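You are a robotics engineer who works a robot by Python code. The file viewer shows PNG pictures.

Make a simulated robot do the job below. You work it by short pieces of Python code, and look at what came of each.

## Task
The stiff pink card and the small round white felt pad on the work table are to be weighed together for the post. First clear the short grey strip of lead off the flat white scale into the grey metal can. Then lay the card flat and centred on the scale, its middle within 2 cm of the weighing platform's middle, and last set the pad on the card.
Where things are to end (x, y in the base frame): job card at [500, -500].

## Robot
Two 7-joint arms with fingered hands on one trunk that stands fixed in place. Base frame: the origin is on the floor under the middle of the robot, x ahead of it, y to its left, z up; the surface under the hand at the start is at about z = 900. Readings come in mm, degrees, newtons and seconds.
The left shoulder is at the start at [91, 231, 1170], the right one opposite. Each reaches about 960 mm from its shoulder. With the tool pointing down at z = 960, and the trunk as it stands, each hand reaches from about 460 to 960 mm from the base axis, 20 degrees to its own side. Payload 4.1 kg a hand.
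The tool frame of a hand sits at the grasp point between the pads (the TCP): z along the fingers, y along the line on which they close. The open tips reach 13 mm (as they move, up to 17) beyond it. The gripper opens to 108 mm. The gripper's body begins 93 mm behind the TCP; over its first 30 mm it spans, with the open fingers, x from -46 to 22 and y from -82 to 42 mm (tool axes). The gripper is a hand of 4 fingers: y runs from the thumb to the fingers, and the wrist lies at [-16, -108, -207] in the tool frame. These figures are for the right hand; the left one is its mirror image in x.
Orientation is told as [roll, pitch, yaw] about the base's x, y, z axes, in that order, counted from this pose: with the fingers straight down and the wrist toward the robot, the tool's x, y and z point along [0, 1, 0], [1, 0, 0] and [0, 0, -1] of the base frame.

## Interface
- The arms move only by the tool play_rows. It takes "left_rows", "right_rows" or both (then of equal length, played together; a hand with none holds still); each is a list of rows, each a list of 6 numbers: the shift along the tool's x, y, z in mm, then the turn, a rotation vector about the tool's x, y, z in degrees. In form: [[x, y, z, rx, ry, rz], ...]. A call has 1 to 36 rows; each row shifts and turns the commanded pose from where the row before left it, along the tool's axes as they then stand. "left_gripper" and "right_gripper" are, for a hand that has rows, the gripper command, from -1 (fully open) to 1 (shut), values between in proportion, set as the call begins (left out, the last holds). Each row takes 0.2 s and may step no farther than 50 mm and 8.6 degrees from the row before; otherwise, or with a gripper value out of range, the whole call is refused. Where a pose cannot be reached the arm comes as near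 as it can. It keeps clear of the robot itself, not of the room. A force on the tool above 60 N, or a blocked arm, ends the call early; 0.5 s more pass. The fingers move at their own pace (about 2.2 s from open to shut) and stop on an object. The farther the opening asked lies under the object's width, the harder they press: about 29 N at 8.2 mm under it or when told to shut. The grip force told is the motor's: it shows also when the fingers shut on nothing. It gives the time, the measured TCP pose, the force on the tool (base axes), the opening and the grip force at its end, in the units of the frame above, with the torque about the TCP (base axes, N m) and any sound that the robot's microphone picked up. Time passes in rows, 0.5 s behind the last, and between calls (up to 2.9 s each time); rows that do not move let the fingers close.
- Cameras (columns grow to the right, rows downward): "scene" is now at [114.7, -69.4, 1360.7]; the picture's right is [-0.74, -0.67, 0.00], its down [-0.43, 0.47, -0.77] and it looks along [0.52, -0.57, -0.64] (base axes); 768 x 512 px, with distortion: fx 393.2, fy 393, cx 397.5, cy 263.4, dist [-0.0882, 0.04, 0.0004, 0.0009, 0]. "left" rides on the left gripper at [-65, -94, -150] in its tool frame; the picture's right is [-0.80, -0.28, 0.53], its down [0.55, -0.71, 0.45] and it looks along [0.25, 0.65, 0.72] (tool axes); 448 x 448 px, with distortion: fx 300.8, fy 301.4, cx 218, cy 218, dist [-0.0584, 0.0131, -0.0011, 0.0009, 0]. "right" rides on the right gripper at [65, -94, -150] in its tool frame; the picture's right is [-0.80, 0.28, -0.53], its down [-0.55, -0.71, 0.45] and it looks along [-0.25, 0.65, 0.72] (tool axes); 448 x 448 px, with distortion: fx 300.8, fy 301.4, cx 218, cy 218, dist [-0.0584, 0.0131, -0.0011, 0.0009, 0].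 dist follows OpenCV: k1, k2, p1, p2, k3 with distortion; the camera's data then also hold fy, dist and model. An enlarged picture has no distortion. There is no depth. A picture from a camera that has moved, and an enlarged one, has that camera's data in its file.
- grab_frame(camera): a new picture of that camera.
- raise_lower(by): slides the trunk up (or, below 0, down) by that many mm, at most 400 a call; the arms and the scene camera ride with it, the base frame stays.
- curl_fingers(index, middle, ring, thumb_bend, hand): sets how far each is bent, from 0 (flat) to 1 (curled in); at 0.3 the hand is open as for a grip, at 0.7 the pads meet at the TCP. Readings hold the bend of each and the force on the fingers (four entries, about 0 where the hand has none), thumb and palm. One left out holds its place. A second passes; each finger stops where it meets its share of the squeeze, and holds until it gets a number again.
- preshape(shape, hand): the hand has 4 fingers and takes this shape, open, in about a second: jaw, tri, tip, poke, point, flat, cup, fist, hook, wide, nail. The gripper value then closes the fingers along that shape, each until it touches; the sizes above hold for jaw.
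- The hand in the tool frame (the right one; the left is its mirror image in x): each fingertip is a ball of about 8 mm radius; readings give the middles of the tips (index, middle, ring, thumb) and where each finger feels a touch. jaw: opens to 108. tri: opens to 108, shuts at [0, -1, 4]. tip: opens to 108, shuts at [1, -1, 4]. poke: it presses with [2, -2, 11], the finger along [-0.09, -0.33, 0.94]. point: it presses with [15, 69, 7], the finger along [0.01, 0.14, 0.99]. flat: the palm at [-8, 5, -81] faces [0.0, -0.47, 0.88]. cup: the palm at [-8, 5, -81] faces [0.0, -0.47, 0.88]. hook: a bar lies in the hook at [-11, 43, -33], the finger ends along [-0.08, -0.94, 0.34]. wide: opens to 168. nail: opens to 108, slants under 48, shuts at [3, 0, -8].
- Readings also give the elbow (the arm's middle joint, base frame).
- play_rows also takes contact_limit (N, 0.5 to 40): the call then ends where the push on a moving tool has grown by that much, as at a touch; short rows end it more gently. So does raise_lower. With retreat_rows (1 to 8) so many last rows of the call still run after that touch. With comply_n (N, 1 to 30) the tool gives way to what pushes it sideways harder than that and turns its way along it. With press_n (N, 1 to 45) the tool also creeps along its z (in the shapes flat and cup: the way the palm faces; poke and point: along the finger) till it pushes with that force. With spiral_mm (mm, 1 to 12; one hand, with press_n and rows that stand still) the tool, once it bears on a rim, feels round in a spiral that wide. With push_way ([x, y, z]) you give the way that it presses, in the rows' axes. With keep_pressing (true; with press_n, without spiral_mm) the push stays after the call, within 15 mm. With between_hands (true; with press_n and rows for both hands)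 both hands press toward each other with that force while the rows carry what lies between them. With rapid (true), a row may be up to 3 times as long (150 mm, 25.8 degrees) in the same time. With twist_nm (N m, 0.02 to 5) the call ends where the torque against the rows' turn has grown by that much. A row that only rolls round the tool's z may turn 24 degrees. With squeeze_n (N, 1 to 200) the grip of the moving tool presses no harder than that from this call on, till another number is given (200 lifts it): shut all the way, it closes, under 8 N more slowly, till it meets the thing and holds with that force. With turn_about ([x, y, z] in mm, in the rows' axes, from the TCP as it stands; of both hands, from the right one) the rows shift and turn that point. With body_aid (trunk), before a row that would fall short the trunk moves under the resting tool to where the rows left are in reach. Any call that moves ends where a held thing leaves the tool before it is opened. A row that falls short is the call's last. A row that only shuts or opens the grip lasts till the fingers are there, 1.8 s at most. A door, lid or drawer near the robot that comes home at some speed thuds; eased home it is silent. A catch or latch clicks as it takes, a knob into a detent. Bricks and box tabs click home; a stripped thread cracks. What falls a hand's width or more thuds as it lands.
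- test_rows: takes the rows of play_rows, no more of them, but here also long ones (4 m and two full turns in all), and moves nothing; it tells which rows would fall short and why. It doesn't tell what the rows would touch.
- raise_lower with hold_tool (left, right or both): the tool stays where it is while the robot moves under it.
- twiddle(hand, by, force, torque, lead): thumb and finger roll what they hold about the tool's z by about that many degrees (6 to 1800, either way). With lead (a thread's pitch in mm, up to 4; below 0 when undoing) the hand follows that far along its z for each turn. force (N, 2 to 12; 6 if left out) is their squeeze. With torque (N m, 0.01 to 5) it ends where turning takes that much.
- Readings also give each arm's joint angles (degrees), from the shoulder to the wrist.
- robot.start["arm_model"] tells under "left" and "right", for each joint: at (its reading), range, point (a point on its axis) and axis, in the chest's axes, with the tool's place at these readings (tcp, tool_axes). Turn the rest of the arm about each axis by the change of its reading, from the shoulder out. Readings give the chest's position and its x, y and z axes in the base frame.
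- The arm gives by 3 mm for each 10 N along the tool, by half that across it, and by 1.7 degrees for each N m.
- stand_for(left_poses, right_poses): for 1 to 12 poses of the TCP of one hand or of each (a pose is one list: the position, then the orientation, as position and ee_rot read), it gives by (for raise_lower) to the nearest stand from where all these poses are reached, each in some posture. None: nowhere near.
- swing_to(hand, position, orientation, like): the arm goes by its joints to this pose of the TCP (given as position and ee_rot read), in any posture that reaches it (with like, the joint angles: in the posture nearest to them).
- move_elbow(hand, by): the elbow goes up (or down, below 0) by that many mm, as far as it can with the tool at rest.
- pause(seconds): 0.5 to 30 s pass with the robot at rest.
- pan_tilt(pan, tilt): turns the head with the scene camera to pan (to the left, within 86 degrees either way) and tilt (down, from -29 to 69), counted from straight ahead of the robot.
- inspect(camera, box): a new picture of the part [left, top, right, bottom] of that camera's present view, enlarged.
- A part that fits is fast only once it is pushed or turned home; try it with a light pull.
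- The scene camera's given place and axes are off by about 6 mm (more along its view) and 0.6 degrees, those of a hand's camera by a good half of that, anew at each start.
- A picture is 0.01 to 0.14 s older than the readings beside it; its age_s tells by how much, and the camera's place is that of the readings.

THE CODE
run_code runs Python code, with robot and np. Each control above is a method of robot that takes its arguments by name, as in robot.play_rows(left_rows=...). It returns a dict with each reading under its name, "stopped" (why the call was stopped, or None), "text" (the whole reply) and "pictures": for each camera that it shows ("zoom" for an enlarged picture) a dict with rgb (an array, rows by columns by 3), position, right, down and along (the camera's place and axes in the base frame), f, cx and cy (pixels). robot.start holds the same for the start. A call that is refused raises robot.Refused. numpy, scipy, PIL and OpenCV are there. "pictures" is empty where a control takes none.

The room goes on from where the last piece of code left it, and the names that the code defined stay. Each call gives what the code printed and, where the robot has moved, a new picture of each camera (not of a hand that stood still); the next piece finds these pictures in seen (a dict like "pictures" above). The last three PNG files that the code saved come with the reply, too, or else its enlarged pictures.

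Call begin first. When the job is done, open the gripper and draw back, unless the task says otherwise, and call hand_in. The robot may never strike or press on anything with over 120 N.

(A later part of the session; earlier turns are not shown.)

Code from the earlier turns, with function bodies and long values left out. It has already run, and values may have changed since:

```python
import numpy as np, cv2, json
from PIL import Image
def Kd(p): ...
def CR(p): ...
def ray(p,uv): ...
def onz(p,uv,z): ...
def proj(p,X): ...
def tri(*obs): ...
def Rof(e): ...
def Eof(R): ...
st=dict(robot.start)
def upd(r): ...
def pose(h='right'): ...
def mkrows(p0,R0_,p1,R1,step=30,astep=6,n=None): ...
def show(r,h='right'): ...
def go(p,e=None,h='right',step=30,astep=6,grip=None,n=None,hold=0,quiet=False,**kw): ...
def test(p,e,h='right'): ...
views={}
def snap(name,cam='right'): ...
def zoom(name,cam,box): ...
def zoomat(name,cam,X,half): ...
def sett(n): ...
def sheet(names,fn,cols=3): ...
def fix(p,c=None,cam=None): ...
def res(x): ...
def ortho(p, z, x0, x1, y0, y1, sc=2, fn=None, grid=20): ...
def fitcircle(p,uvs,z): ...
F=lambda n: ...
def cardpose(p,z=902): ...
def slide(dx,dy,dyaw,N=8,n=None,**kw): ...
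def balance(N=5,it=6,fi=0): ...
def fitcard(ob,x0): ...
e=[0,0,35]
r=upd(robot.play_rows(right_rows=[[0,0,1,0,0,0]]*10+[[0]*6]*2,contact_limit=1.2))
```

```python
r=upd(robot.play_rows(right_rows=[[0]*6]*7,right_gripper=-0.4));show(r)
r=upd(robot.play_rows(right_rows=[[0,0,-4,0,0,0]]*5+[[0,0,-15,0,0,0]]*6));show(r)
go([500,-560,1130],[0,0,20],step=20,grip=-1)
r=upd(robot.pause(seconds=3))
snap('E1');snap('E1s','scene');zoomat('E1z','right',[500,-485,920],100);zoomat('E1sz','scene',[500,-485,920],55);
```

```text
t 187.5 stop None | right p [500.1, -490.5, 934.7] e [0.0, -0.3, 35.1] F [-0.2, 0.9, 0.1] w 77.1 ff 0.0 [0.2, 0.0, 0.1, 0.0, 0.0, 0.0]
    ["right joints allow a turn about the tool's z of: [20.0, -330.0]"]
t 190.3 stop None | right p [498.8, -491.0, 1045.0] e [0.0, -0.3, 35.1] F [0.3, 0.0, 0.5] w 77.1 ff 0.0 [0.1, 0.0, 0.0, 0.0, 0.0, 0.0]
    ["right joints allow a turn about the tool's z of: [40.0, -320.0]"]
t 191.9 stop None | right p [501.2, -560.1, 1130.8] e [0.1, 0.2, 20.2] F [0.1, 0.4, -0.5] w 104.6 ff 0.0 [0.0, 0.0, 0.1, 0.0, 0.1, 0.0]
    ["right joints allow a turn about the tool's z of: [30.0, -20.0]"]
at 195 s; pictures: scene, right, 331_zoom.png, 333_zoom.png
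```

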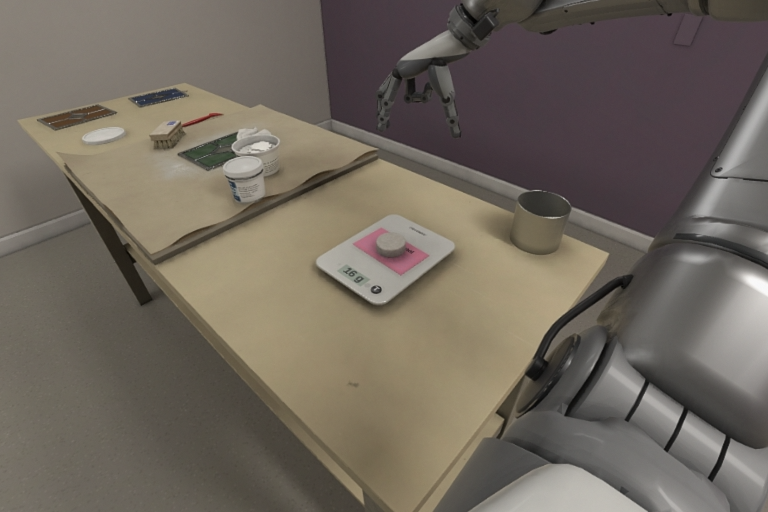

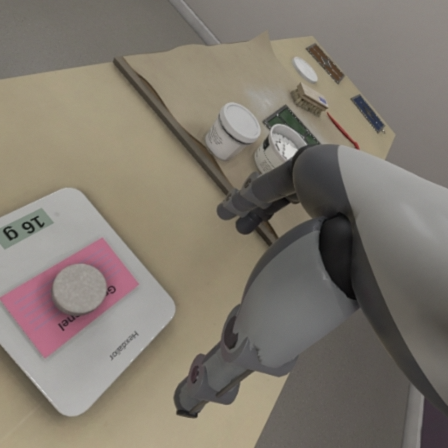

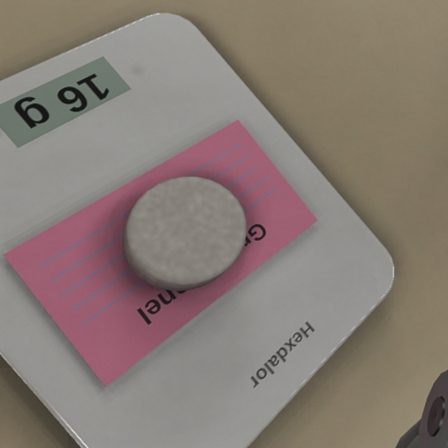

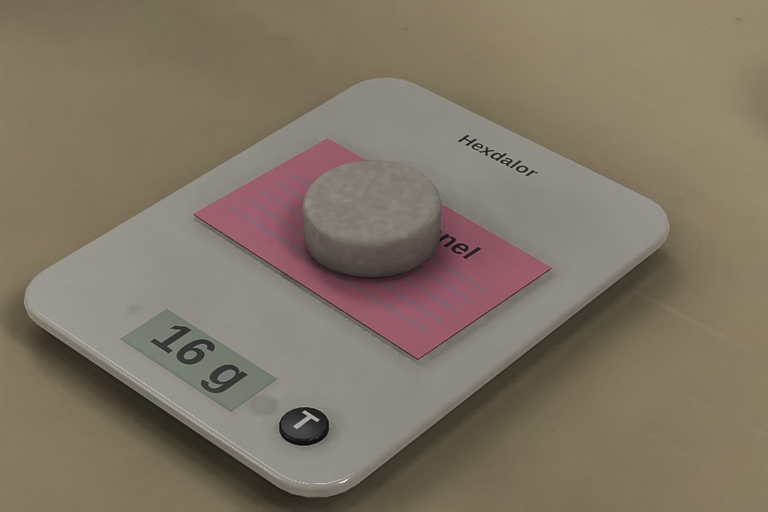

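```python
xc=fitcard([('E1sz','A',(193,215)),('E1sz','B',(327,139)),('E1sz','C',(551,268)),('E1sz','D',(419,359)),('E1z','D',(4,256)),('E1z','C',(104,386)),('E1z','A',(238,120)),('E1z','B',(318,219))],[500,-496,920,0,0,0])
print('off target',np.hypot(xc[0]-500,xc[1]+500))
Image.fromarray(np.hstack([ortho(views['Z2'],919,400,600,-610,-350,2.5),ortho(views['E1sz'],919,400,600,-610,-350,2.5)])).save('a.png')
Image.fromarray(np.vstack([views['S0']['rgb'],views['E1s']['rgb']])).save('b.png')
```

```text
card [ 500.39 -489.77  919.91   -0.19   -0.67   -2.34] rms 0.41568601519362813 {'A': array([ 564.5, -454.8,  920.5]), 'B': array([ 561.4, -529.9,  920.8]), 'C': array([ 436.3, -524.8,  919.3]), 'D': array([ 439.4, -449.6,  919.1])}
off target 10.240669362889815
at 195 s; pictures: a.png, b.png
```

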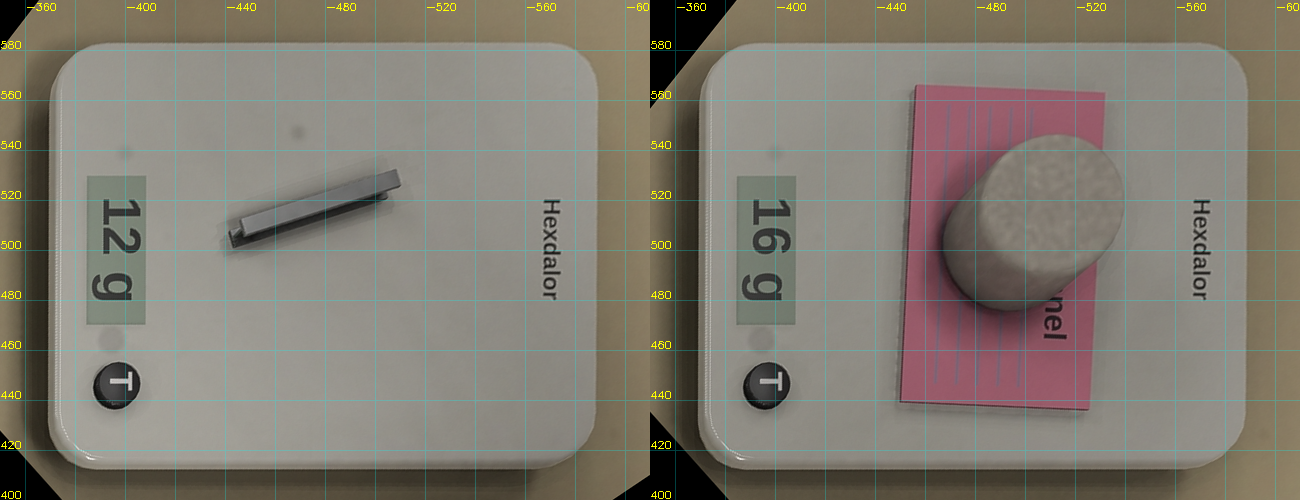

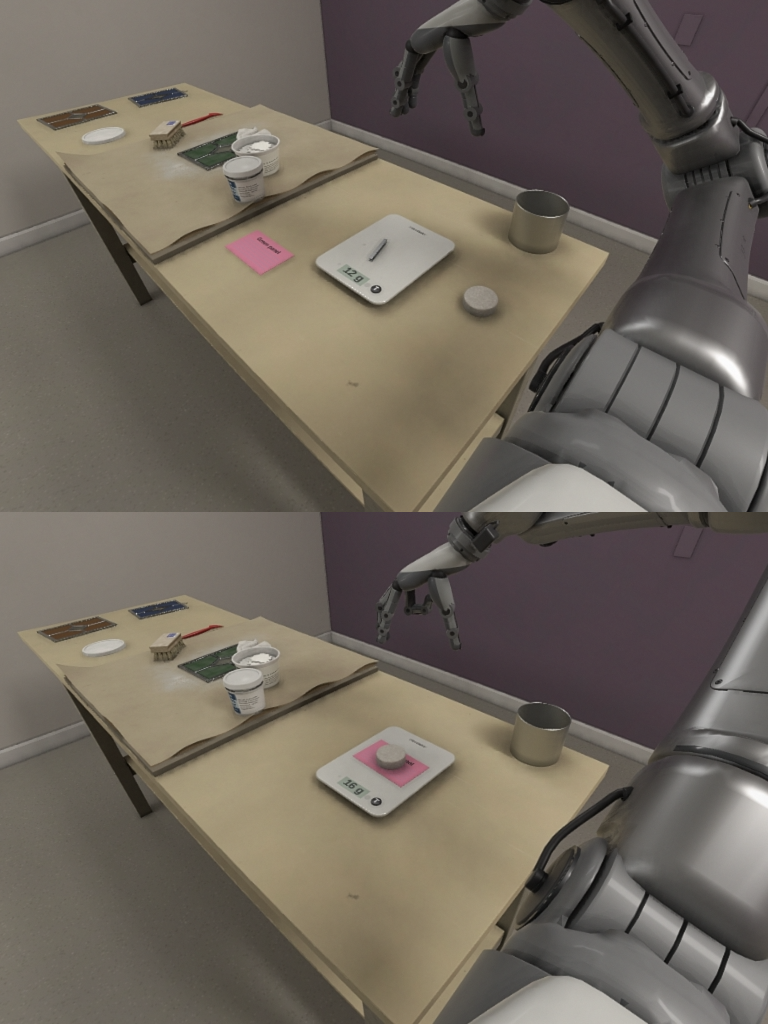

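Request:
hand_in()

```text
Handed in.
```

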